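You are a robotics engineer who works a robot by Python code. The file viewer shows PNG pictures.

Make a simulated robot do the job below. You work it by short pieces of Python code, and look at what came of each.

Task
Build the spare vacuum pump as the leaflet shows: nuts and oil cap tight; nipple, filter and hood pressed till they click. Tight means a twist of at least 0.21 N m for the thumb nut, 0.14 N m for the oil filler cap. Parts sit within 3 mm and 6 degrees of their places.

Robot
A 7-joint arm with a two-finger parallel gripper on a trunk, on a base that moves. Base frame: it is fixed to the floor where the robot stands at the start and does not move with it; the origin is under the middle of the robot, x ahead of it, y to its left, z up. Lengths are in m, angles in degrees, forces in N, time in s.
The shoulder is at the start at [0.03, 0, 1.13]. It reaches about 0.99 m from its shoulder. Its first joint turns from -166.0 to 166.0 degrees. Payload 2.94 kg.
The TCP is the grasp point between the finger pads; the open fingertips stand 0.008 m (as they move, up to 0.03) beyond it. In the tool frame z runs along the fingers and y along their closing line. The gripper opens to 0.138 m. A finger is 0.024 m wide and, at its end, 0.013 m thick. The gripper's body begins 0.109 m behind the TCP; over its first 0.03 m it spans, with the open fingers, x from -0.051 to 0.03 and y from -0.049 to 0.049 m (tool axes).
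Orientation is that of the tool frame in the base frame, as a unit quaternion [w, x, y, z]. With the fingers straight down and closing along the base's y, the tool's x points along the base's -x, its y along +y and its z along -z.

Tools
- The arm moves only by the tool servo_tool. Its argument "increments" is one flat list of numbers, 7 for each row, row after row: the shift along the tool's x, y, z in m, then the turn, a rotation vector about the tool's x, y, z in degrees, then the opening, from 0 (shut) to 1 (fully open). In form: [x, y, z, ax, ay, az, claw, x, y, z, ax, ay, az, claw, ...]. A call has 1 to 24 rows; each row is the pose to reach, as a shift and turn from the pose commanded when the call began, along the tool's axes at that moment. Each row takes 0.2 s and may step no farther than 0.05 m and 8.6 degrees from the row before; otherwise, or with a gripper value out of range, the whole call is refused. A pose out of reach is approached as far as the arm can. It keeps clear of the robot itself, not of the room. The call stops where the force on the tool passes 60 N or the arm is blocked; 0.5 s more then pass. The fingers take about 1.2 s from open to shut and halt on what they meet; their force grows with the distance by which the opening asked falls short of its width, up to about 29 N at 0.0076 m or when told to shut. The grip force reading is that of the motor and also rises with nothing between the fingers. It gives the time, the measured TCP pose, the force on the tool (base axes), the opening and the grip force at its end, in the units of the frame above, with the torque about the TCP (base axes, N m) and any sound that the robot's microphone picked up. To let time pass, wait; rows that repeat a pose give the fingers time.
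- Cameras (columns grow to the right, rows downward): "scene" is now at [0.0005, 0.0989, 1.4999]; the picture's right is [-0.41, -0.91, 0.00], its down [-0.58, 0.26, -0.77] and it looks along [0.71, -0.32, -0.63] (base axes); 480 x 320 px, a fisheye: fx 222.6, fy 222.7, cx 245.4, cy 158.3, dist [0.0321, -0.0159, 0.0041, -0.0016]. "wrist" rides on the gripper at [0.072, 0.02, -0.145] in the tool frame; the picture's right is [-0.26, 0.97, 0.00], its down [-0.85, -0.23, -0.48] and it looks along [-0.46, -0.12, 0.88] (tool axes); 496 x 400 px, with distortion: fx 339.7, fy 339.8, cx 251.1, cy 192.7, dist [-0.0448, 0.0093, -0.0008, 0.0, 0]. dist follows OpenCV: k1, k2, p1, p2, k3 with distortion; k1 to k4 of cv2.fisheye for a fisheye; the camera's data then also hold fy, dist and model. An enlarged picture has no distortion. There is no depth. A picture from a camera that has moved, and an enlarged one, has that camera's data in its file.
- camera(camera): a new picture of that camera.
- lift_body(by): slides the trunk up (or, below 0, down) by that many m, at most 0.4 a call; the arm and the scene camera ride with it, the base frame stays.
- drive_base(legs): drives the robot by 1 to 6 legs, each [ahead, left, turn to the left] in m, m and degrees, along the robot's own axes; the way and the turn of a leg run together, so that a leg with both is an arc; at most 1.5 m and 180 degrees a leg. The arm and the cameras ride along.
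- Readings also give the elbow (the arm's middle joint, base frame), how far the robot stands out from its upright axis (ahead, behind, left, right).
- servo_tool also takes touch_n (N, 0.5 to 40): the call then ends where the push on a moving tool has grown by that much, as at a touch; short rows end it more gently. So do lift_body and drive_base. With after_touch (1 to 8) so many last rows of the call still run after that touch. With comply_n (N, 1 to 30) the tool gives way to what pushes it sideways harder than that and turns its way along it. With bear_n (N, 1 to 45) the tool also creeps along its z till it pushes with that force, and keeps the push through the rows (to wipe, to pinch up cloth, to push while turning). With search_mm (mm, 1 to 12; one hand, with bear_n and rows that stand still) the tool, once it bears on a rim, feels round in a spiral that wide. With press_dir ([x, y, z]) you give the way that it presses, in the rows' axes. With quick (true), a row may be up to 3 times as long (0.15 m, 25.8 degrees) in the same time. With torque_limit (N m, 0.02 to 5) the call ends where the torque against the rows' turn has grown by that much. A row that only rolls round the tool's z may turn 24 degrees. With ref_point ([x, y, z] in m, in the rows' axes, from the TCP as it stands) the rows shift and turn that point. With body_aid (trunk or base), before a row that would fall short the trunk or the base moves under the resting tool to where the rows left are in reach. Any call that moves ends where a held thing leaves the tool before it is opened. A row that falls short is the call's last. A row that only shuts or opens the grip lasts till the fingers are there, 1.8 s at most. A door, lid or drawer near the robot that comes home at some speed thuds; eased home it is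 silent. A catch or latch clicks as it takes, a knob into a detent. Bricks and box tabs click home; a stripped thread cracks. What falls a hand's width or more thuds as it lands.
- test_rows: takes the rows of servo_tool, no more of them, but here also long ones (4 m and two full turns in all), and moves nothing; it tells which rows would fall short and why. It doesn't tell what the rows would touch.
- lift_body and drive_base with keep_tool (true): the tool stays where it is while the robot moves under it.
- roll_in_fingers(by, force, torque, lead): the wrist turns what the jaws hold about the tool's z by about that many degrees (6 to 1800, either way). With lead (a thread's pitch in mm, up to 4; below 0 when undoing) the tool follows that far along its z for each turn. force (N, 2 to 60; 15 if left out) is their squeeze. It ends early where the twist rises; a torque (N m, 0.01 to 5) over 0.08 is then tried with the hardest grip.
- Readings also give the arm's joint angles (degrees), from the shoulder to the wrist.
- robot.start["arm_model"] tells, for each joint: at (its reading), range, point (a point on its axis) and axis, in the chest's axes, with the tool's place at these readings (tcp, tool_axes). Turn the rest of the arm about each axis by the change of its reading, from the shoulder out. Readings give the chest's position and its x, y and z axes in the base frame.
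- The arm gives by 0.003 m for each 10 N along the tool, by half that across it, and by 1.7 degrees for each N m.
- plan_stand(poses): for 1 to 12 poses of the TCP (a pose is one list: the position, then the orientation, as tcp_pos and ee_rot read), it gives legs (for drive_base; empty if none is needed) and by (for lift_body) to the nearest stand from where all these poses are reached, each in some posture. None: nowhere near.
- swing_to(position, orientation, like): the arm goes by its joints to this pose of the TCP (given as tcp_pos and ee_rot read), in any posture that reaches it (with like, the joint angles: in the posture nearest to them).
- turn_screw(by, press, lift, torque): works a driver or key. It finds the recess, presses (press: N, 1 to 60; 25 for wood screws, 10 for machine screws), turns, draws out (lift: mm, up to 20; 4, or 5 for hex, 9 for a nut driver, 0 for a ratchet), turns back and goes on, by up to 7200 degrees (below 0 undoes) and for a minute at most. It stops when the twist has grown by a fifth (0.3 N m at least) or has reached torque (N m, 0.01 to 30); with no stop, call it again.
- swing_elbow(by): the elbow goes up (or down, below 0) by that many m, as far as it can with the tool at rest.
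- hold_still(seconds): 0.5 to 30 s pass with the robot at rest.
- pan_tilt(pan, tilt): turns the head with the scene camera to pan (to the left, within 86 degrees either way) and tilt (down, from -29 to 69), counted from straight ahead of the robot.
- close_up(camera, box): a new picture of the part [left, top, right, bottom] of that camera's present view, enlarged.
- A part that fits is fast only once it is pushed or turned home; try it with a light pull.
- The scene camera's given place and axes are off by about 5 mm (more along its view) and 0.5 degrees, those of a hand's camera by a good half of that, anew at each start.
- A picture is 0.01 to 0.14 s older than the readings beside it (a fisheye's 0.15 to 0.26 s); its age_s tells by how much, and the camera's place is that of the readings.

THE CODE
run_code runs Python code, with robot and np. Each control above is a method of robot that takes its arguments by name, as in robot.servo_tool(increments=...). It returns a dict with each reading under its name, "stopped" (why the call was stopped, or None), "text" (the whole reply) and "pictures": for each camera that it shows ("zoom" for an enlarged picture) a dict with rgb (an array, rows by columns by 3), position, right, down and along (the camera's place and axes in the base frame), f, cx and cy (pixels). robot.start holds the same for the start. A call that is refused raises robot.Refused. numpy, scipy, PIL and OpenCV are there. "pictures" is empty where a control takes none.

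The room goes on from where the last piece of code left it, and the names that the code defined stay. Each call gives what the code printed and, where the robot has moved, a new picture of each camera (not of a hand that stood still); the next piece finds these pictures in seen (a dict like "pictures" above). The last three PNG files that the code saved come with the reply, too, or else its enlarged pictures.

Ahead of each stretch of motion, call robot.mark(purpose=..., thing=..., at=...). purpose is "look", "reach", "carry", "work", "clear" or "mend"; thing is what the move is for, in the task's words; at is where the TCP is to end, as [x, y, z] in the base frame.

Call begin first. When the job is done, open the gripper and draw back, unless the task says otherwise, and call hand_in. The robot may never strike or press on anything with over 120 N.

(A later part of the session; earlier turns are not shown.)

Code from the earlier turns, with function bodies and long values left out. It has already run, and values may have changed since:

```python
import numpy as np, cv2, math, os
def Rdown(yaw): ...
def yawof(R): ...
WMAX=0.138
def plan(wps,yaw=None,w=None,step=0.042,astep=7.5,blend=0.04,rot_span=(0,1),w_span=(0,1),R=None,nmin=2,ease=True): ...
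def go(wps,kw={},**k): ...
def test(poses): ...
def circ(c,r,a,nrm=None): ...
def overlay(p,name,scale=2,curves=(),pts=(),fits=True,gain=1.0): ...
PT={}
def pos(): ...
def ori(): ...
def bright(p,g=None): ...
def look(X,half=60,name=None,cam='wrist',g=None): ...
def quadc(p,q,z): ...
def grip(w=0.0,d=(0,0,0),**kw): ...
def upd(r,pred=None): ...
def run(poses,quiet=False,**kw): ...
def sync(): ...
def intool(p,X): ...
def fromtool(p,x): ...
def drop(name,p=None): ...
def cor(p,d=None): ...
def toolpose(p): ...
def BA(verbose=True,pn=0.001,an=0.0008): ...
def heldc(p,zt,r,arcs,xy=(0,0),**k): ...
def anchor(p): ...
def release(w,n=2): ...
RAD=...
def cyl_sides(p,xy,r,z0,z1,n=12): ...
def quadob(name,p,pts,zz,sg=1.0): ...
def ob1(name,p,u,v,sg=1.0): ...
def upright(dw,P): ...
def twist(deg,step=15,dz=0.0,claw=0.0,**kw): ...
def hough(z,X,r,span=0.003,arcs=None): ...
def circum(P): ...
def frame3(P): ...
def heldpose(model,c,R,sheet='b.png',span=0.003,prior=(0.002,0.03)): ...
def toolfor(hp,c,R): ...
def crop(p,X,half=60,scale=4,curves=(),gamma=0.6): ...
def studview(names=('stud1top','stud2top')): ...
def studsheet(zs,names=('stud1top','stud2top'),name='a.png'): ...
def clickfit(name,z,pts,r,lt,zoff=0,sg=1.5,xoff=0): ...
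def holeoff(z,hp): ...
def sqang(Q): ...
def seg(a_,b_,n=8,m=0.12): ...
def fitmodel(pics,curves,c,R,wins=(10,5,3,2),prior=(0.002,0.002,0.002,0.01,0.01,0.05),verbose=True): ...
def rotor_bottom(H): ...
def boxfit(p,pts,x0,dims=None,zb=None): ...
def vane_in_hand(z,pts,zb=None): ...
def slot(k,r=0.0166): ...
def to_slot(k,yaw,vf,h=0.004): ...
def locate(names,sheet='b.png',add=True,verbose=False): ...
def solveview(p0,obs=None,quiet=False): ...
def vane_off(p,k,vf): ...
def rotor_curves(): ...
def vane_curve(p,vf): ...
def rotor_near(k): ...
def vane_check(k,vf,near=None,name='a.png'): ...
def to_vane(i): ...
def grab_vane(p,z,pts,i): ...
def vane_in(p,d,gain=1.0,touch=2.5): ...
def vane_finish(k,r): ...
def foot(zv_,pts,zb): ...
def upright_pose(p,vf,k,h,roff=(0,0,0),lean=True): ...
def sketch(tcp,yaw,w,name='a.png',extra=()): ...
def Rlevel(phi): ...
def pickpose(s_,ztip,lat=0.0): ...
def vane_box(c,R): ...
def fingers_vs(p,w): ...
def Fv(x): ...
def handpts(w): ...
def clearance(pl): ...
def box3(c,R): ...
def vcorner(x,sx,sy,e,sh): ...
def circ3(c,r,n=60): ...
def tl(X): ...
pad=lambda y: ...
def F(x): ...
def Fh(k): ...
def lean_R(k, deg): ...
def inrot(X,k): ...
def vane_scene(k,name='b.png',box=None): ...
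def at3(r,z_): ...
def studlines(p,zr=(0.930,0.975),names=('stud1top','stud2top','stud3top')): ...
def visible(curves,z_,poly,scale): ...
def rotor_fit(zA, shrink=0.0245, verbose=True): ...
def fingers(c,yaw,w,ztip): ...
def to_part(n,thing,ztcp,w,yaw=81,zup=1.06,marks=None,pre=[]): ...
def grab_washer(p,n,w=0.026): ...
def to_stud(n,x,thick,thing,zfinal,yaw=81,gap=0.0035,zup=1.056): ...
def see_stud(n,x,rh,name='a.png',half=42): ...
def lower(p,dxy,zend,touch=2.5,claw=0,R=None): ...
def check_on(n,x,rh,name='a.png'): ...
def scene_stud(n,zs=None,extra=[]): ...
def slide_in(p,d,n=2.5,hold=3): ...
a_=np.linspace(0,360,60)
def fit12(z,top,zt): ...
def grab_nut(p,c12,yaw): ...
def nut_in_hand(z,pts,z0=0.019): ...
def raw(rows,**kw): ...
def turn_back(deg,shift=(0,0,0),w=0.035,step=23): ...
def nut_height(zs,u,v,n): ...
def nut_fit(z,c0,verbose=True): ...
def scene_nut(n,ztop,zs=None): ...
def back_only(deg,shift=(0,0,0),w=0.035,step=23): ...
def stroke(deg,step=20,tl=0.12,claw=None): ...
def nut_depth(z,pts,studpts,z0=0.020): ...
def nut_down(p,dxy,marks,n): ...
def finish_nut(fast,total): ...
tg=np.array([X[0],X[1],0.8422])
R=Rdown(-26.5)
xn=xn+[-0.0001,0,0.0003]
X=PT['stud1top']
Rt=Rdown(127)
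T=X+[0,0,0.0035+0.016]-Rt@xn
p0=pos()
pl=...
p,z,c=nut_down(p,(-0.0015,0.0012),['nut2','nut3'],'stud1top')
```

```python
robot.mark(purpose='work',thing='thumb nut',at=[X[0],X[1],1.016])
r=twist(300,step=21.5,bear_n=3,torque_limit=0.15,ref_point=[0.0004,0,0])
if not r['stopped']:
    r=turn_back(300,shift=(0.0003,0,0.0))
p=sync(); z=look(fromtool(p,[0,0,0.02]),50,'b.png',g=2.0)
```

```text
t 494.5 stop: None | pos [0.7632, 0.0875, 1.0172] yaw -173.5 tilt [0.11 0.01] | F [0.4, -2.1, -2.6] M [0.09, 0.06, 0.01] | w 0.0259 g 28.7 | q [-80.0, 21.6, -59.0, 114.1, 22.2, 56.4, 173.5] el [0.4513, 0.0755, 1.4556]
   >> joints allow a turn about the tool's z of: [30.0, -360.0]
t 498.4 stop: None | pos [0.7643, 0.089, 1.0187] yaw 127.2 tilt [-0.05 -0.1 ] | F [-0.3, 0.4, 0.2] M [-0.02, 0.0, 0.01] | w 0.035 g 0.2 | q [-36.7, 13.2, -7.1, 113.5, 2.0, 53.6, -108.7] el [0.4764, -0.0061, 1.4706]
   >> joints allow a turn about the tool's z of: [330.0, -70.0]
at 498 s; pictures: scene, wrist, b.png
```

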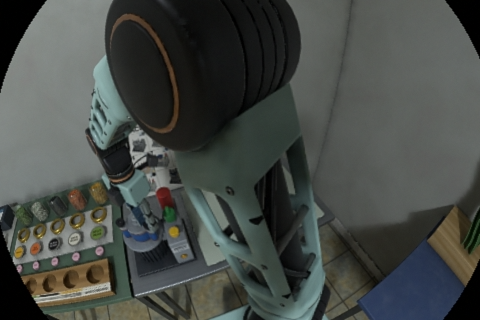

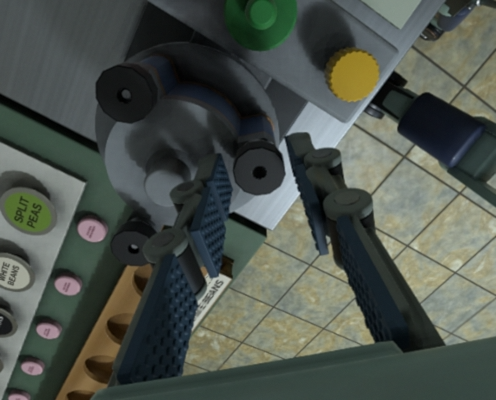

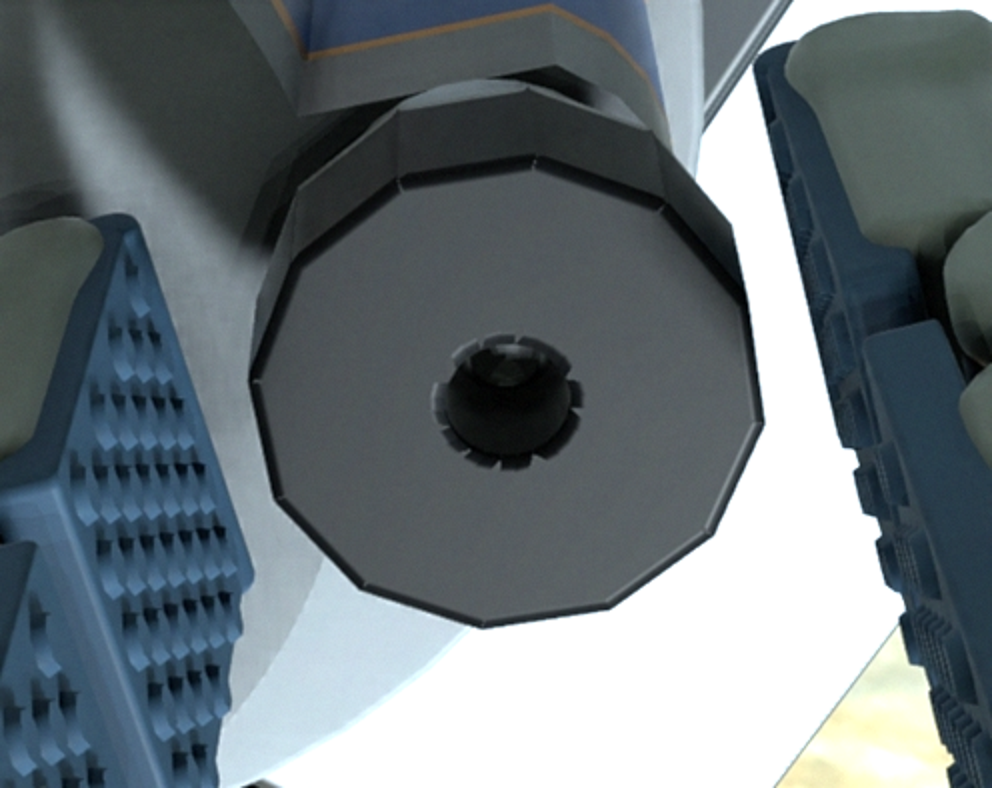

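```python
xq,dep=nut_depth(z,[(0,535,155),(1,664,199),(2,749,300),(3,765,421),(4,713,534),(5,610,609),(6,482,629),(7,361,589),(8,274,499),(9,249,381),(10,293,261),(11,398,178)],[(480,376),(505,387),(529,378)],z0=0.018)
r=stroke(300,step=21.5)
for k in range(2):
    if r['stopped']: break
    r=turn_back(300,shift=(0,0,0.0007)); r=stroke(300,step=21.5)
if not r['stopped']: r=turn_back(322,shift=(0,0,0.0007))
p=sync(); z=look(fromtool(p,[0,0,0.02]),50,'b.png',g=2.0)
```

```text
[ 0.6   0.86 17.23] 20.087904453022656 [-0.1  0.4  0.1  1.  -0.4 -0.2  0.1  0.4  0.5  0.   0.4 -0.3  0.3 -0.5 -0.3 -0.2  0.2 -0.2 -0.3 -0.8 -0.3  0.2 -0.3  0.2 -0.8]
stud tip under nut top, mm 6.73 [-0.04  0.03 -0.  ]
t 499.1 stop: None | pos [0.7636, 0.0881, 1.0191] yaw 126.8 tilt [-0.21 -0.15] | F [-0.4, -0.6, -0.4] M [0.0, 0.04, 0.02] | w 0.028 g 14.4 | q [-36.8, 13.2, -7.2, 113.6, 2.0, 53.6, -108.3] el [0.4764, -0.0061, 1.4706]
   >> mean force: [-0.88, -0.58, 0.09]
   >> joints allow a turn about the tool's z of: [330.0, -70.0]
t 502.4 stop: None | pos [0.7629, 0.0876, 1.018] yaw -173.5 tilt [-0.13  0.22] | F [-0.5, -2.0, -0.3] M [-0.02, 0.0, 0.02] | w 0.028 g 13.6 | q [-83.2, 24.4, -64.0, 114.0, 26.3, 57.7, 169.8] el [0.4533, 0.0913, 1.4503]
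   >> joints allow a turn about the tool's z of: [30.0, -360.0]
t 506.2 stop: None | pos [0.7632, 0.0887, 1.0156] yaw 127.2 tilt [-0.2  -0.15] | F [-0.3, 0.2, 0.0] M [0.05, 0.01, 0.02] | w 0.0349 g 0.1 | q [-38.9, 13.3, -9.6, 113.8, 2.7, 53.3, -109.3] el [0.4776, -0.0049, 1.4708]
   >> joints allow a turn about the tool's z of: [330.0, -70.0]
t 507.0 stop: None | pos [0.7648, 0.0879, 1.0183] yaw 127.0 tilt [-0.1  -0.21] | F [-0.7, -0.9, 0.8] M [0.02, -0.01, 0.02] | w 0.0276 g 13.9 | q [-38.9, 13.4, -9.6, 113.7, 2.7, 53.4, -109.3] el [0.4776, -0.0049, 1.4708]
   >> mean force: [-0.24, -0.68, -0.19]
   >> joints allow a turn about the tool's z of: [330.0, -70.0]
t 510.4 stop: None | pos [0.7649, 0.088, 1.0163] yaw -173.0 tilt [-0.14  0.34] | F [-0.4, -1.6, 0.4] M [0.03, -0.02, -0.05] | w 0.0276 g 14.2 | q [-85.5, 27.1, -68.1, 114.0, 29.9, 59.0, 166.2] el [0.4503, 0.1086, 1.4421]
   >> joints allow a turn about the tool's z of: [30.0, -360.0]
t 514.3 stop: None | pos [0.7631, 0.0885, 1.0157] yaw 127.3 tilt [0.26 0.  ] | F [-1.0, -0.4, -0.2] M [0.01, -0.01, -0.02] | w 0.0348 g 0.0 | q [-43.1, 13.2, -14.3, 114.2, 4.0, 52.9, -110.6] el [0.4785, 0.0, 1.4712]
   >> joints allow a turn about the tool's z of: [330.0, -70.0]
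t 514.8 stop: None | pos [0.763, 0.0887, 1.0169] yaw 126.8 tilt [ 0.1  -0.05] | F [0.0, 0.2, 0.0] M [0.03, -0.07, 0.01] | w 0.0265 g 8.3 | q [-43.1, 13.3, -14.3, 114.1, 4.1, 52.9, -110.1] el [0.4785, 0.0, 1.4712]
   >> mean force: [-0.44, 0.29, 0.04]
   >> joints allow a turn about the tool's z of: [330.0, -70.0]
t 518.0 stop: None | pos [0.762, 0.0884, 1.0157] yaw -173.2 tilt [-0.24  0.1 ] | F [-1.5, -1.8, -0.2] M [-0.13, 0.0, -0.06] | w 0.0261 g 8.6 | q [-87.1, 28.9, -70.7, 114.0, 31.9, 60.1, 164.6] el [0.4504, 0.1172, 1.4363]
   >> joints allow a turn about the tool's z of: [30.0, -360.0]
t 521.9 stop: None | pos [0.7634, 0.0886, 1.016] yaw 149.1 tilt [-0.22  0.06] | F [-0.1, 0.0, -0.5] M [-0.01, -0.01, 0.03] | w 0.0344 g 0.1 | q [-39.6, 13.4, -10.4, 113.9, 3.0, 53.0, -131.6] el [0.4782, -0.0041, 1.4735]
   >> joints allow a turn about the tool's z of: [360.0, -40.0]
at 522 s; pictures: scene, wrist, b.png
```

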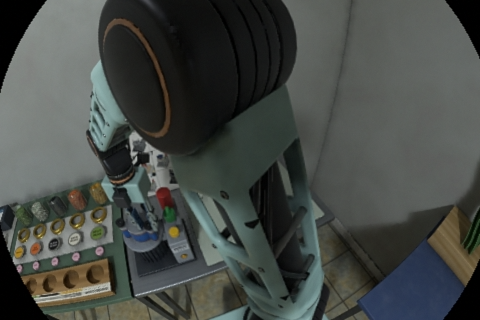

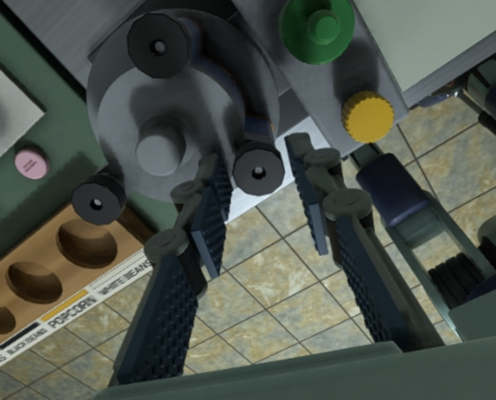

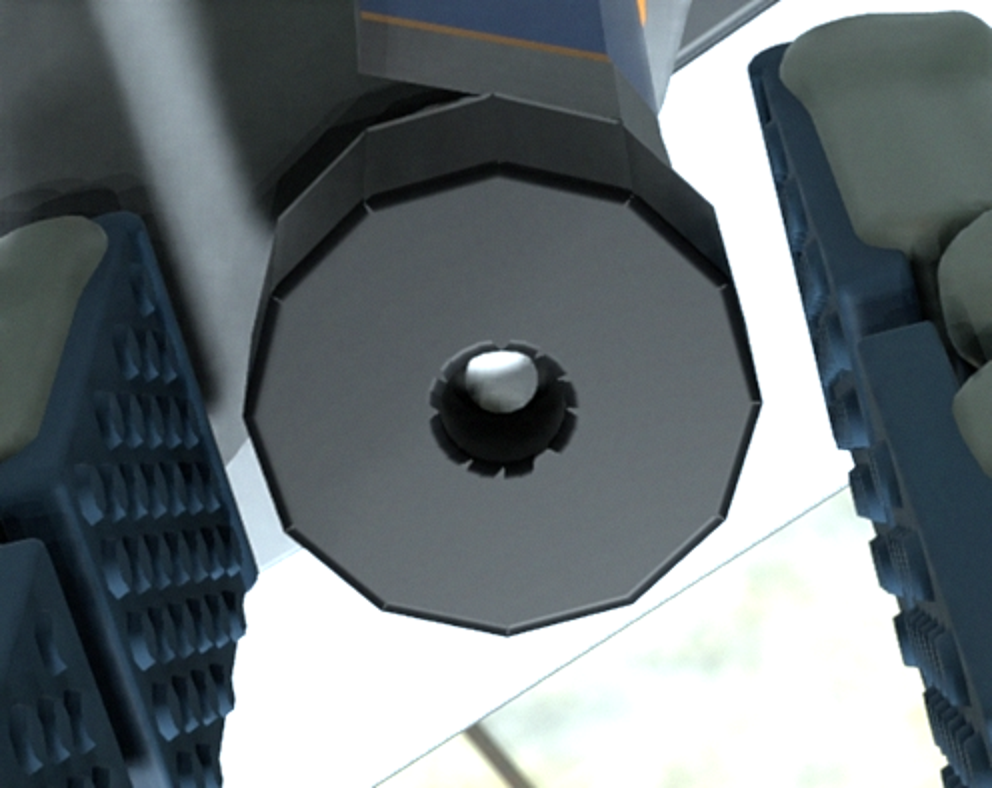

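```python
xq,dep=nut_depth(z,[(0,497,162),(1,631,190),(2,730,283),(3,762,404),(4,725,519),(5,636,602),(6,509,637),(7,382,609),(8,284,531),(9,244,417),(10,272,295),(11,365,198)],[(465,379),(476,403),(501,413),(527,403),(538,379)],z0=0.018)
cl=0.0215/WMAX
r=raw([[0,0,0,0,0,0,cl]])
an=list(np.linspace(0,190,10)[1:])+list(np.arange(200,331,10))
r=raw([[0,0,0,0,0,a,cl] for a in an],torque_limit=0.12)
if r['stopped']:
    r=raw([[0,0,0,0,0,0,0]])
    r=raw([[0,0,0,0,0,a,0] for a in (4,8,12,16,20,23,23,23)])
    print(r['moment'])
```

```text
[ 0.31  0.52 17.06] 13.182782757308019 [ 0.2  0.4  0.7  1.5 -0.2 -0.8  0.5 -1.5  0.8 -0.4 -1.3  0.6 -0.4 -0.4 -0.1  0.5  0.5 -0.3 -0.2 -0.7 -0.3 -0.3 -0.4  1.4 -0.9]
stud tip under nut top, mm 4.22 [ 0.03 -0.01  0.01 -0.01  0.  ]
t 522.7 stop: None | pos [0.7632, 0.0882, 1.0161] yaw 149.1 tilt [-0.22  0.06] | F [-0.8, -0.3, 0.4] M [-0.01, -0.02, -0.03] | w 0.0268 g 16.7 | q [-39.6, 13.4, -10.5, 113.9, 3.0, 53.0, -131.7] el [0.4782, -0.0041, 1.4735]
   >> mean force: [-0.33, -0.71, -0.06]
   >> joints allow a turn about the tool's z of: [360.0, -40.0]
t 526.3 stop: stopped in row 16: the torque grew by the amount asked; the commanded pose is now the measured one | pos [0.7647, 0.0879, 1.0144] yaw -92.9 tilt [ 0.07 -0.25] | F [1.0, -0.2, 0.2] M [-0.03, -0.03, -0.1] | w 0.026 g 15.8 | q [-75.0, 19.9, -52.4, 113.9, 18.9, 55.2, 96.0] el [0.4594, 0.0626, 1.4631]
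   >> joints allow a turn about the tool's z of: [110.0, -290.0]
   >> stopped in row 16: the torque grew by the amount asked; the commanded pose is now the measured one
t 526.6 stop: None | pos [0.7647, 0.0879, 1.0144] yaw -92.9 tilt [ 0.07 -0.25] | F [0.3, -0.8, 0.3] M [-0.01, -0.03, 0.03] | w 0.026 g 28.2 | q [-74.9, 19.9, -52.3, 113.9, 18.9, 55.2, 96.0] el [0.4594, 0.0626, 1.4631]
   >> mean force: [-0.17, -1.16, 0.03]
   >> joints allow a turn about the tool's z of: [110.0, -290.0]
t 528.3 stop: None | pos [0.7648, 0.0879, 1.0144] yaw -115.3 tilt [-0.04 -0.16] | F [2.0, 1.4, 0.9] M [-0.01, 0.07, 0.14] | w 0.026 g 28.1 | q [-78.3, 21.5, -56.9, 114.0, 21.6, 55.9, 116.0] el [0.4583, 0.074, 1.4541]
   >> mean force: [1.92, 1.41, 0.23]
   >> joints allow a turn about the tool's z of: [90.0, -310.0]
[-0.01, 0.07, 0.14]
at 528 s; pictures: scene, wrist
```

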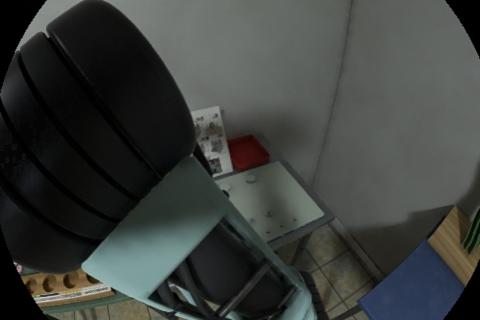

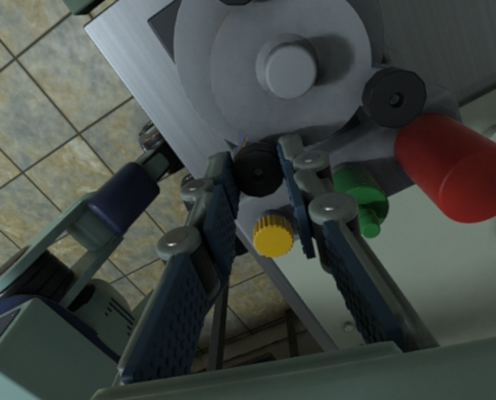

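```python
def tighten(first,target=0.30,step=8,limit=60):
    tot=0; d=first
    while tot<limit:
        n=max(1,int(math.ceil(d/4))); r=raw([[0,0,0,0,0,d*k/n,0] for k in range(1,n+1)]+[[0,0,0,0,0,d,0]]); tot+=d
        m=r['moment'][2]; print('   turned',tot,'torque',m,[l for l in r['text'].split('\n') if 'sound' in l.lower()])
        if m>=target or r['stopped']: break
        d=max(5,min(step*2,(target+0.02-m)/0.009))
    return r
r=tighten(16)
```

```text
t 529.4 stop: None | pos [0.7647, 0.0879, 1.0143] yaw -130.7 tilt [ 0.15 -0.06] | F [4.6, 0.5, -0.4] M [0.0, -0.02, 0.35] | w 0.026 g 27.4 | q [-81.5, 23.4, -61.5, 114.2, 24.6, 56.6, 128.7] el [0.4552, 0.084, 1.4516]
   >> joints allow a turn about the tool's z of: [80.0, -320.0]
   turned 16 torque 0.35 []
at 529 s; pictures: scene, wrist
```

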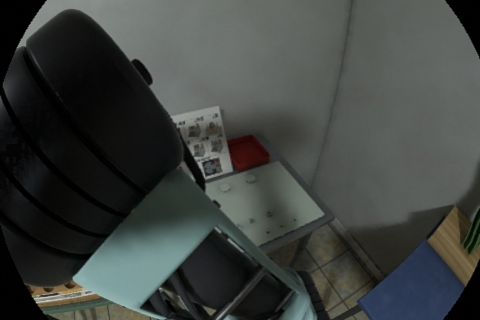

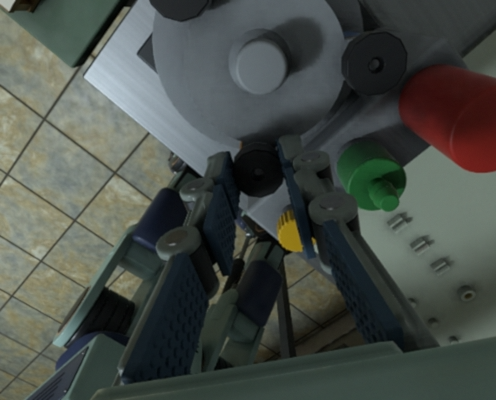

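```python
robot.mark(purpose='clear',thing='thumb nut',at=list(pos()+[0,0,0.025]))
r=raw([[0,0,0,0,0,0,0.038/WMAX]])
p=sync(); z=look(fromtool(p,[0,0,0.02]),50,'b.png',g=2.0)
X=PT['stud3top']; p0=pos(); G=np.array([X[0],X[1],1.016])
pl=plan([[p0[0],p0[1],1.043],[X[0],X[1],1.043],G],yaw=-62,blend=[0.010,0.012],rot_span=(0.15,0.85),step=0.02)
print(len(pl)); test(pl)
for P_,R__,c in pl: print(np.round(P_,4),round(yawof(R__)))
```

```text
t 530.4 stop: None | pos [0.7645, 0.0879, 1.0142] yaw -130.8 tilt [0. 0.] | F [0.3, -0.1, 0.1] M [0.0, 0.0, 0.04] | w 0.0378 g 0.0 | q [-81.4, 23.6, -61.4, 114.1, 24.8, 56.7, 128.8] el [0.4552, 0.084, 1.4516]
   >> mean force: [0.64, 0.12, 0.65]
   >> joints allow a turn about the tool's z of: [80.0, -320.0]
16
every row is in reach
[0.7645 0.0879 1.0176] -131
[0.7645 0.0879 1.0253] -131
[0.7646 0.0881 1.0351] -131
[0.7682 0.0933 1.0418] -124
[0.7736 0.1013 1.043 ] -117
[0.779  0.1095 1.043 ] -110
[0.7845 0.1176 1.043 ] -103
[0.79   0.1257 1.043 ] -96
[0.7955 0.1338 1.043 ] -89
[0.801  0.1419 1.043 ] -82
[0.8064 0.1501 1.043 ] -75
[0.8118 0.1581 1.0421] -68
[0.8152 0.163  1.0347] -62
[0.8159 0.1641 1.025 ] -62
[0.8159 0.1641 1.0186] -62
[0.8159 0.1641 1.016 ] -62
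at 530 s; pictures: scene, wrist, b.png
```

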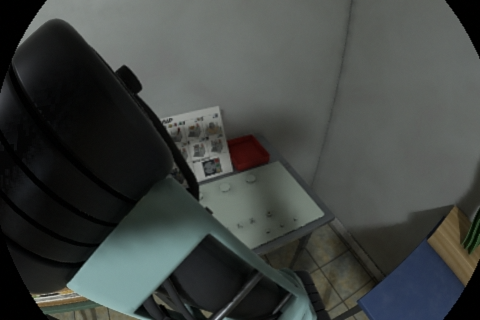

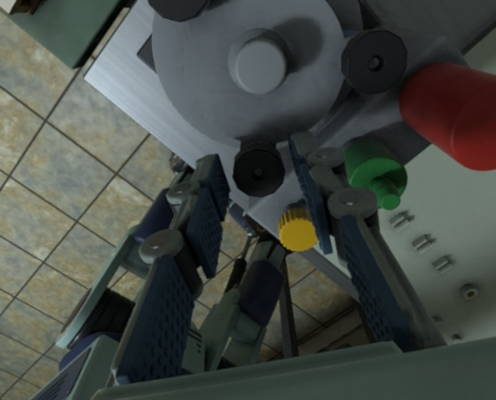

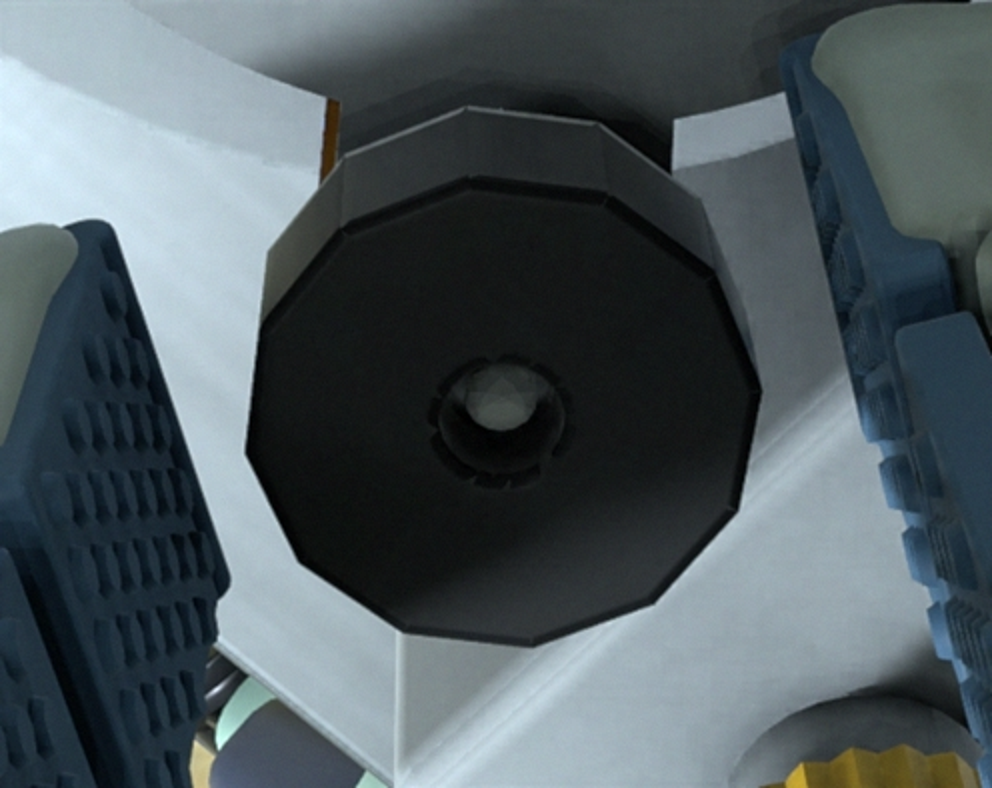

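```python
pl=plan([[p0[0],p0[1],1.043],[X[0],X[1],1.043],G],yaw=-92,blend=[0.010,0.012],rot_span=(0.15,0.85),step=0.02)
robot.mark(purpose='reach',thing='thumb nut',at=list(G))
r=run(pl)
PT['nut1']=np.array([*PT['stud1top'][:2],0.9975]); RAD['nut1']=0.0033
p=locate(['nut3','nut1','nut2'],sheet=None,verbose=True); print(np.round(intool(p,PT['nut3'])*1e3,2))
z=look(PT['nut3'],50,'b.png',g=2.0)
```

```text
t 532.8 stop: None | pos [0.8152, 0.164, 1.0147] yaw -92.8 tilt [ 0.16 -0.17] | F [0.4, 0.5, 1.1] M [0.01, 0.0, 0.0] | w 0.0378 g 0.0 | q [-71.3, 31.0, -46.6, 98.1, 24.8, 61.8, 99.5] el [0.4977, 0.1152, 1.4268]
   >> joints allow a turn about the tool's z of: [100.0, -300.0]
   nut3 d 6.75 inl 0.85 sc 0.72 dxy [1.25 0.32] 
   nut1 d 6.63 inl 0.97 sc 0.87 dxy [1.36 0.42] 
   nut2 d 6.62 inl 0.85 sc 0.80 dxy [1.22 0.61] 
  marks ['nut3', 'nut1', 'nut2']
view: tool [0.8156 0.1634 1.0168] yaw -92.74 tilt [ 0.11 -0.29] corr mm [-1.1   0.62 -0.1 ] sd [0.15 0.16 0.2 ] res [0.2 0.6 0.7]
[ 0.83  0.15 19.29]
at 533 s; pictures: scene, wrist, s.png, b.png
```

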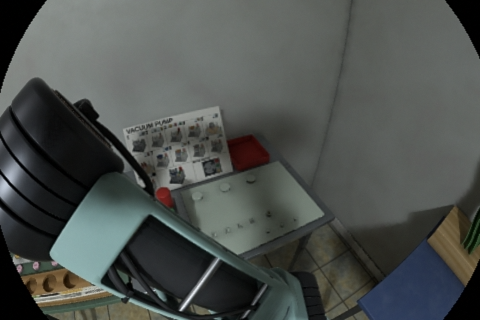

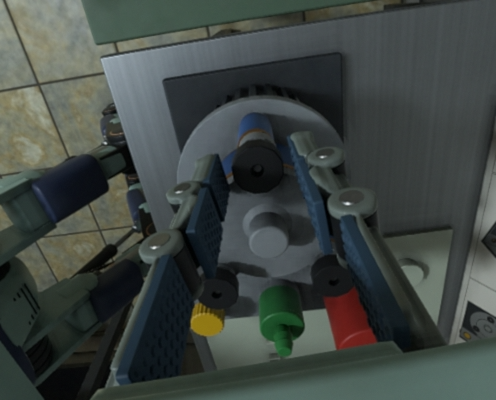

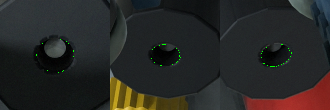

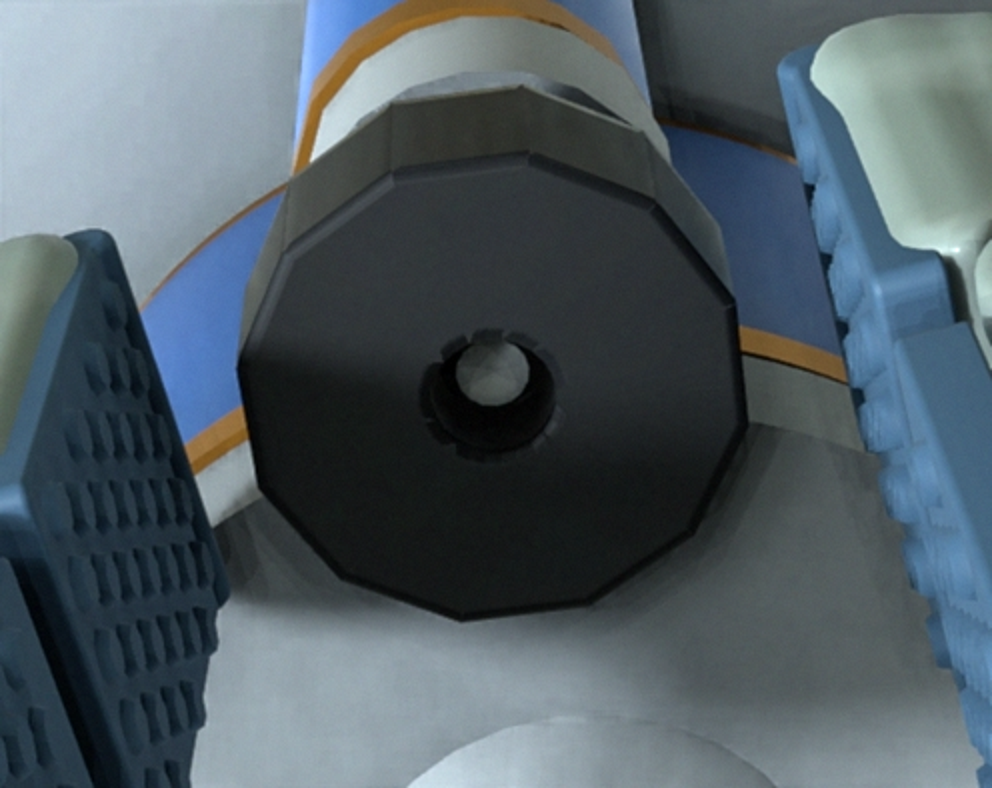

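```python
robot.mark(purpose='work',thing='thumb nut',at=list(G))
r=raw([[0.0005,0,0.0008,0,0,0,0.031/WMAX],[0.0005,0,0.0008,0,0,0,0]])
r=tighten(6,target=0.30)
```

```text
t 533.8 stop: None | pos [0.8151, 0.1642, 1.0149] yaw -92.8 tilt [-0.01 -0.32] | F [-1.8, -1.7, 0.2] M [-0.02, 0.01, 0.01] | w 0.0257 g 29.1 | q [-71.2, 31.1, -46.5, 97.9, 24.8, 61.9, 99.6] el [0.4981, 0.1133, 1.426]
   >> joints allow a turn about the tool's z of: [100.0, -300.0]
t 534.6 stop: None | pos [0.815, 0.1643, 1.0149] yaw -98.1 tilt [-0.02 -0.32] | F [-1.0, -1.0, 2.8] M [-0.03, 0.08, 0.4] | w 0.0257 g 28.8 | q [-71.9, 31.6, -47.5, 97.8, 25.5, 62.3, 104.4] el [0.4938, 0.1155, 1.4237]
   >> joints allow a turn about the tool's z of: [90.0, -340.0]
   turned 6 torque 0.4 []
at 535 s; pictures: scene, wrist
```

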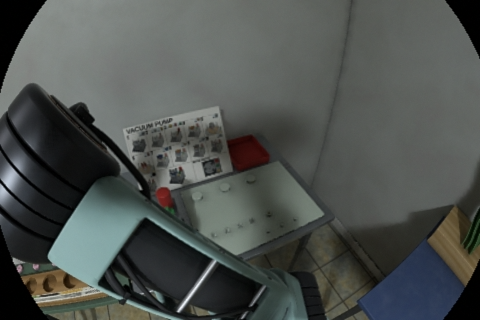

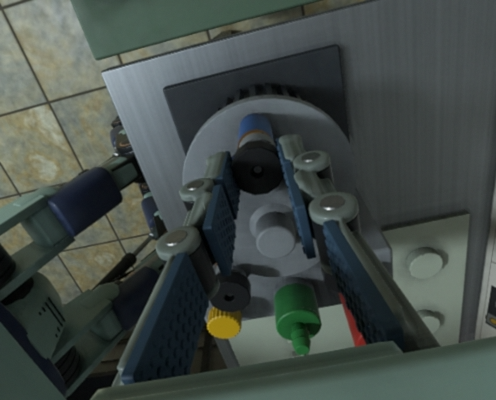

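```python
robot.mark(purpose='clear',thing='thumb nut',at=list(pos()+[0,0,0.025]))
r=raw([[0,0,0,0,0,0,0.038/WMAX]])
p=locate(['nut3','nut1','nut2'],sheet=None); anchor(p)
CAPX=np.array([*PT['oilport'][:2],0.964])
z=look(CAPX,42); overlay(z,'a.png',gain=1.3,curves=[circ(CAPX,0.0145,a_),circ(CAPX-[0,0,0.0125],0.0145,a_)])
p0=pos(); G=np.array([CAPX[0],CAPX[1],0.9845])
pl=plan([[p0[0],p0[1],1.046],[G[0],G[1],1.046],G],yaw=-50,w=0.040,blend=[0.011,0.015],rot_span=(0.12,0.7),w_span=(0.2,0.6),step=0.026)
print(len(pl)); test(pl)
for P_,R__,c in pl: print(np.round(P_,4),round(yawof(R__)))
```

```text
t 535.3 stop: None | pos [0.8156, 0.1635, 1.0161] yaw -98.8 tilt [-0.02 -0.32] | F [0.4, -0.5, 0.4] M [0.01, -0.01, 0.0] | w 0.0381 g 0.1 | q [-72.0, 31.6, -47.7, 97.8, 25.6, 62.3, 105.0] el [0.4952, 0.1156, 1.4222]
   >> mean force: [-0.31, -0.59, 0.79]
   >> joints allow a turn about the tool's z of: [90.0, -340.0]
  marks ['nut3', 'nut1', 'nut2']
view: tool [0.8167 0.1645 1.0163] yaw -98.73 tilt [-0.07 -0.32] corr mm [-0.74 -1.49 -0.98] sd [0.16 0.16 0.22] res [1.  0.6 1.3]
14
every row is in reach
[0.8167 0.1645 1.0232] -99
[0.8163 0.164  1.0388] -99
[0.8071 0.1494 1.046 ] -94
[0.7964 0.1325 1.046 ] -87
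[0.7856 0.1157 1.046 ] -80
[0.7749 0.0988 1.046 ] -73
[0.7642 0.0819 1.046 ] -66
[0.7535 0.065  1.046 ] -59
[0.7428 0.0482 1.046 ] -52
[0.7327 0.0323 1.0419] -50
[0.73   0.0281 1.0229] -50
[0.73   0.0281 1.003 ] -50
[0.73   0.0281 0.9899] -50
[0.73   0.0281 0.9845] -50
at 535 s; pictures: scene, wrist, s.png, a.png
```

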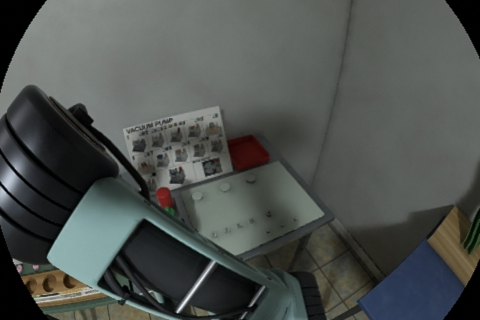

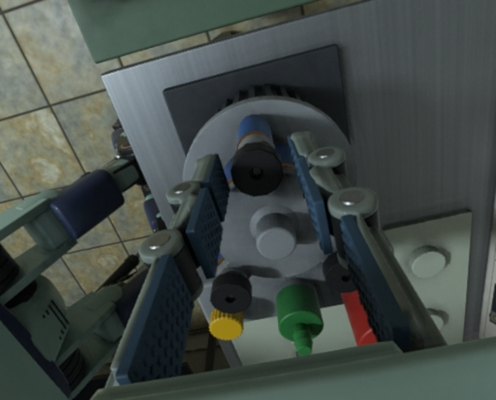

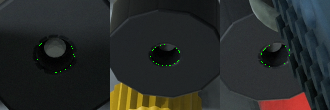

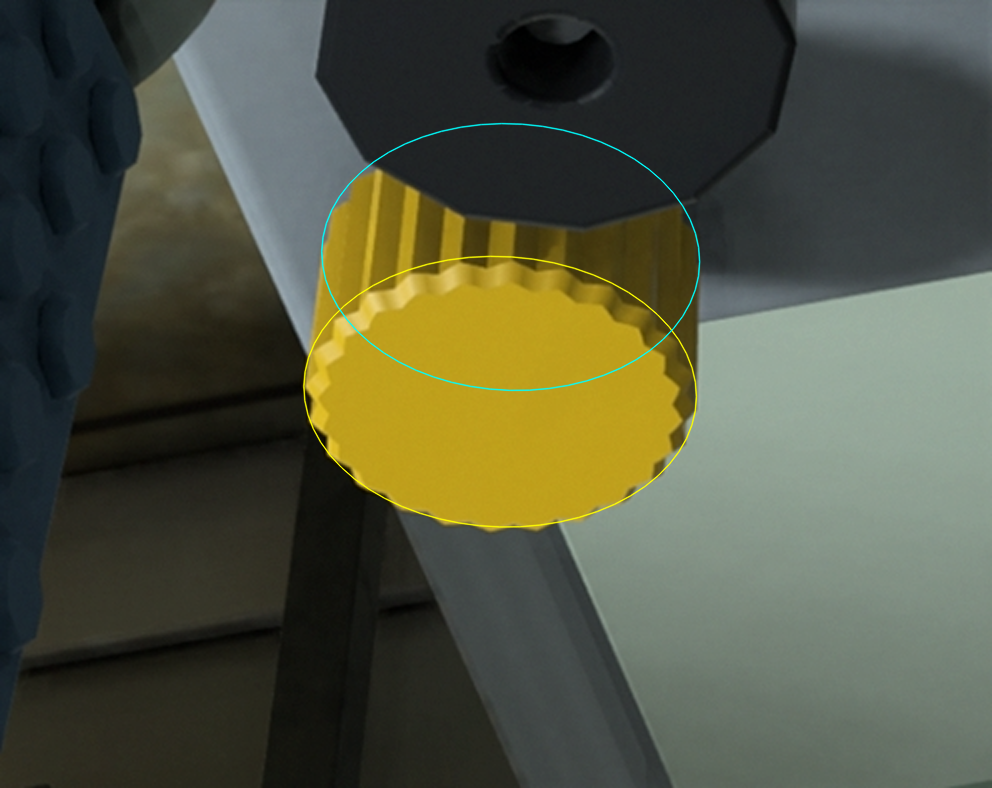

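```python
robot.mark(purpose='reach',thing='oil filler cap',at=list(G))
r=run(pl)
p=locate(['nut1','nut2','nut3'],sheet=None,verbose=True); CAPX[2]=0.9648
z=look(CAPX,55); overlay(z,'a.png',gain=1.3,curves=[circ(CAPX,0.0140,a_)]); print(np.round(intool(p,CAPX)*1e3,2))
```

```text
t 538.5 stop: None | pos [0.7293, 0.0265, 0.9848] yaw -50.2 tilt [ 0.06 -0.15] | F [-0.5, -0.5, 0.2] M [-0.02, 0.0, 0.02] | w 0.0392 g 0.0 | q [-64.8, 12.7, -45.4, 125.5, 12.5, 46.0, 51.4] el [0.454, 0.0143, 1.4761]
   >> joints allow a turn about the tool's z of: [170.0, -230.0]
   nut1 d 6.80 inl 0.93 sc 0.74 dxy [-0.41 -0.23] 
  marks ['nut1']
view: tool [0.7292 0.0274 0.986 ] yaw -50.05 tilt [-0.01 -0.14] corr mm [ 0.39  0.   -0.17] sd [0.43 0.25 0.9 ] res [0.]
[ 0.06  1.16 21.22]
at 538 s; pictures: scene, wrist, s.png, a.png
```

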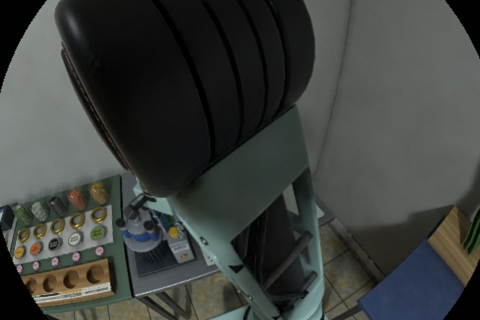

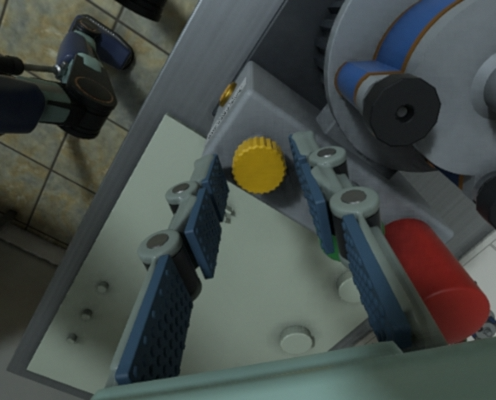

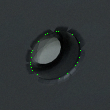

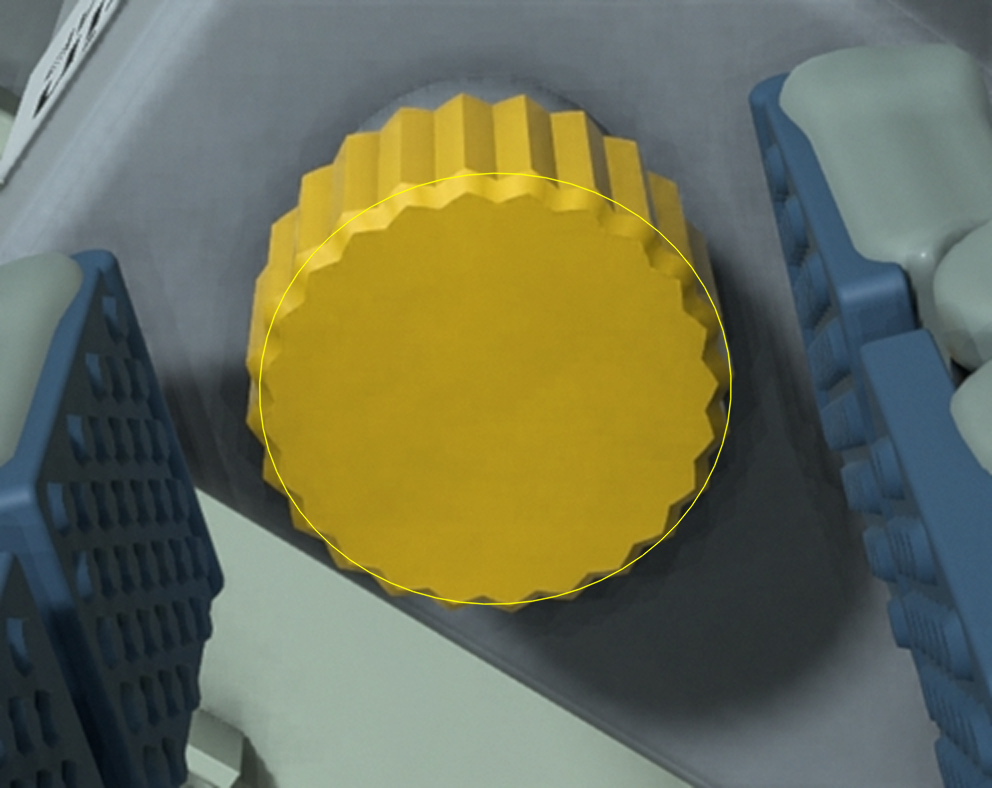

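```python
import inspect
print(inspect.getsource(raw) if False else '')
print(pos(), ori())
robot.mark(purpose='work',thing='oil filler cap',at=[0.730,0.028,0.984])
r=raw([[0,0.0007,0.0015,0,0,0,0.033/WMAX],[0,0.0007,0.0015,0,0,0,0]])
print(r['text'])
```

```text
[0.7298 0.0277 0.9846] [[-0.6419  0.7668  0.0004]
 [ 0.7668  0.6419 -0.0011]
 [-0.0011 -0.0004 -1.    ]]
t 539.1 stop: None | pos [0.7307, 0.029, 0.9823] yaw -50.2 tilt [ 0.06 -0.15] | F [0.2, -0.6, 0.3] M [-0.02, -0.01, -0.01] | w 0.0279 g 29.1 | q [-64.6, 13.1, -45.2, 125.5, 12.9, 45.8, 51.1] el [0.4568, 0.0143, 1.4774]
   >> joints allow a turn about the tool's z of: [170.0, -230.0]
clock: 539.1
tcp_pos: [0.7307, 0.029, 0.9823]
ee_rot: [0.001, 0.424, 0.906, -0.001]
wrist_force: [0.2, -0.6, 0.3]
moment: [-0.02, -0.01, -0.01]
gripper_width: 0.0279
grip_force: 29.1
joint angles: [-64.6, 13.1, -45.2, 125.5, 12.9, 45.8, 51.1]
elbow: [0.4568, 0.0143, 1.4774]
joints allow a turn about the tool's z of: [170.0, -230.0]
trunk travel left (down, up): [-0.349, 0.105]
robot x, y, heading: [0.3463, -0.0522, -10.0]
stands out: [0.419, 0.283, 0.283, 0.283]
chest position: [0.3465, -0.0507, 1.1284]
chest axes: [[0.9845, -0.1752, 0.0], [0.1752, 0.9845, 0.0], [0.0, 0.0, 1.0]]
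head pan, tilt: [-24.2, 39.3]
at 539 s; pictures: scene, wrist
```

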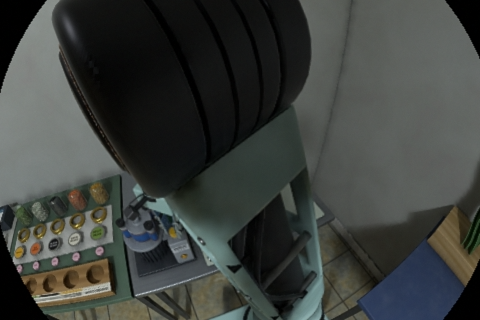

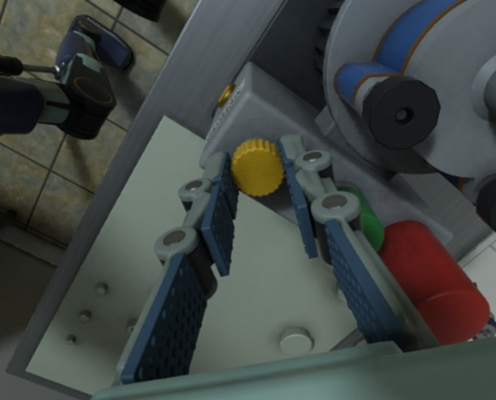

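```python
tot=0
for d in [3,3,3,3]:
    r=raw([[0,0,0,0,0,d,0],[0,0,0,0,0,d,0]])
    tot+=d
    print(tot, r['moment'], r['gripper_width'], r.get('sound'))
    if r['moment'][2]>=0.18: break
```

```text
t 539.7 stop: None | pos [0.7307, 0.029, 0.9823] yaw -52.9 tilt [ 0.1  -0.05] | F [0.1, -0.5, -0.2] M [-0.01, 0.0, 0.25] | w 0.0279 g 28.5 | q [-66.9, 13.7, -47.9, 125.5, 14.0, 46.1, 52.9] el [0.4567, 0.0198, 1.4723]
   >> joints allow a turn about the tool's z of: [170.0, -240.0]
3 [-0.01, 0.0, 0.25] 0.0279 None
at 540 s; pictures: scene, wrist
```

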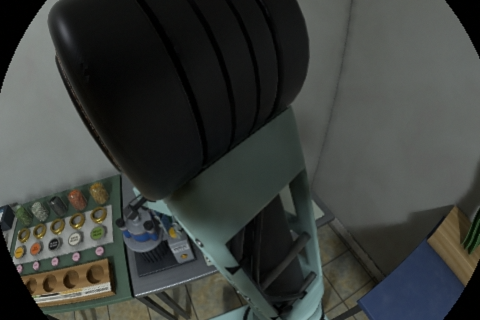

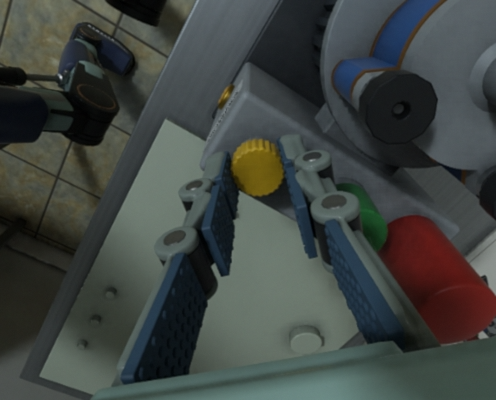

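```python
robot.mark(purpose='clear',thing='oil filler cap',at=[0.66,-0.16,1.13])
r=raw([[0,0,0,0,0,0,0.040/WMAX]])
p=pos()
print(p)
r=go([[p[0],p[1],1.075],[0.66,-0.16,1.13]],yaw=-53,w=0.040)
```

```text
t 540.2 stop: None | pos [0.7308, 0.029, 0.9823] yaw -52.9 tilt [ 0.1  -0.05] | F [-0.7, -0.1, -0.5] M [0.03, 0.04, 0.03] | w 0.0404 g 0.2 | q [-66.9, 13.7, -47.8, 125.5, 13.9, 46.1, 52.9] el [0.4567, 0.0198, 1.4723]
   >> mean force: [-0.12, 0.11, 0.04]
   >> joints allow a turn about the tool's z of: [170.0, -240.0]
[0.7308 0.029  0.9823]
t 542.5 stop: None | pos [0.6575, -0.1617, 1.1284] yaw -53.3 tilt [-0.05  0.41] | F [0.4, -0.3, -0.2] M [-0.04, -0.01, 0.01] | w 0.0404 g 0.1 | q [-59.4, -24.1, -54.2, 121.3, -19.7, 74.3, 56.6] el [0.3144, -0.1672, 1.4653]
   >> joints allow a turn about the tool's z of: [130.0, -280.0]
at 542 s; pictures: scene, wrist
```

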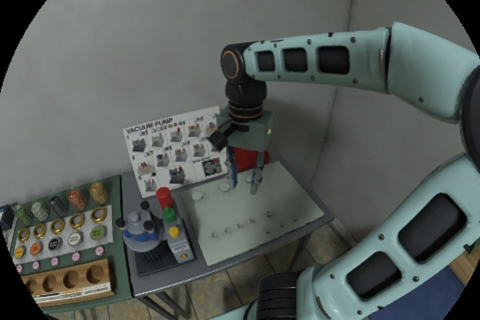

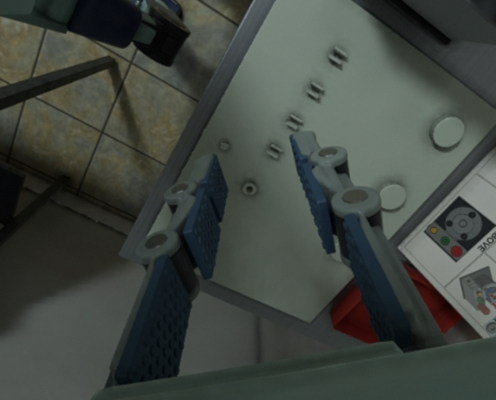

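```python
from PIL import Image
a=robot.close_up(camera='scene',box=[105,175,205,285])['pictures']['zoom']['rgb']
Image.fromarray(a).save('a.png')
b=robot.close_up(camera='scene',box=[118,100,232,200])['pictures']['zoom']['rgb']
Image.fromarray(b).save('b.png')
c=robot.close_up(camera='scene',box=[170,140,340,280])['pictures']['zoom']['rgb']
Image.fromarray(c).save('c.png')
```

```text
at 542 s; pictures: a.png, b.png, c.png
```

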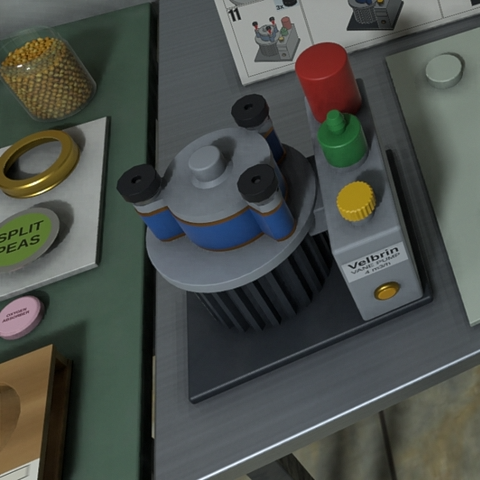

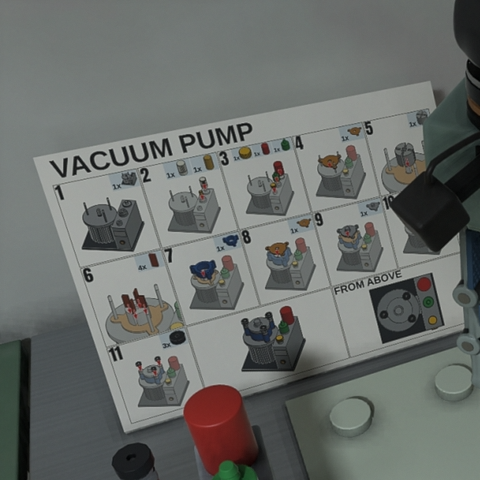

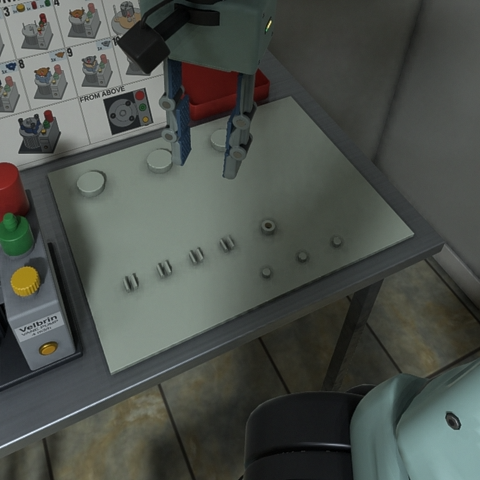

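Request:
hand_in()

```text
Handed in.
```

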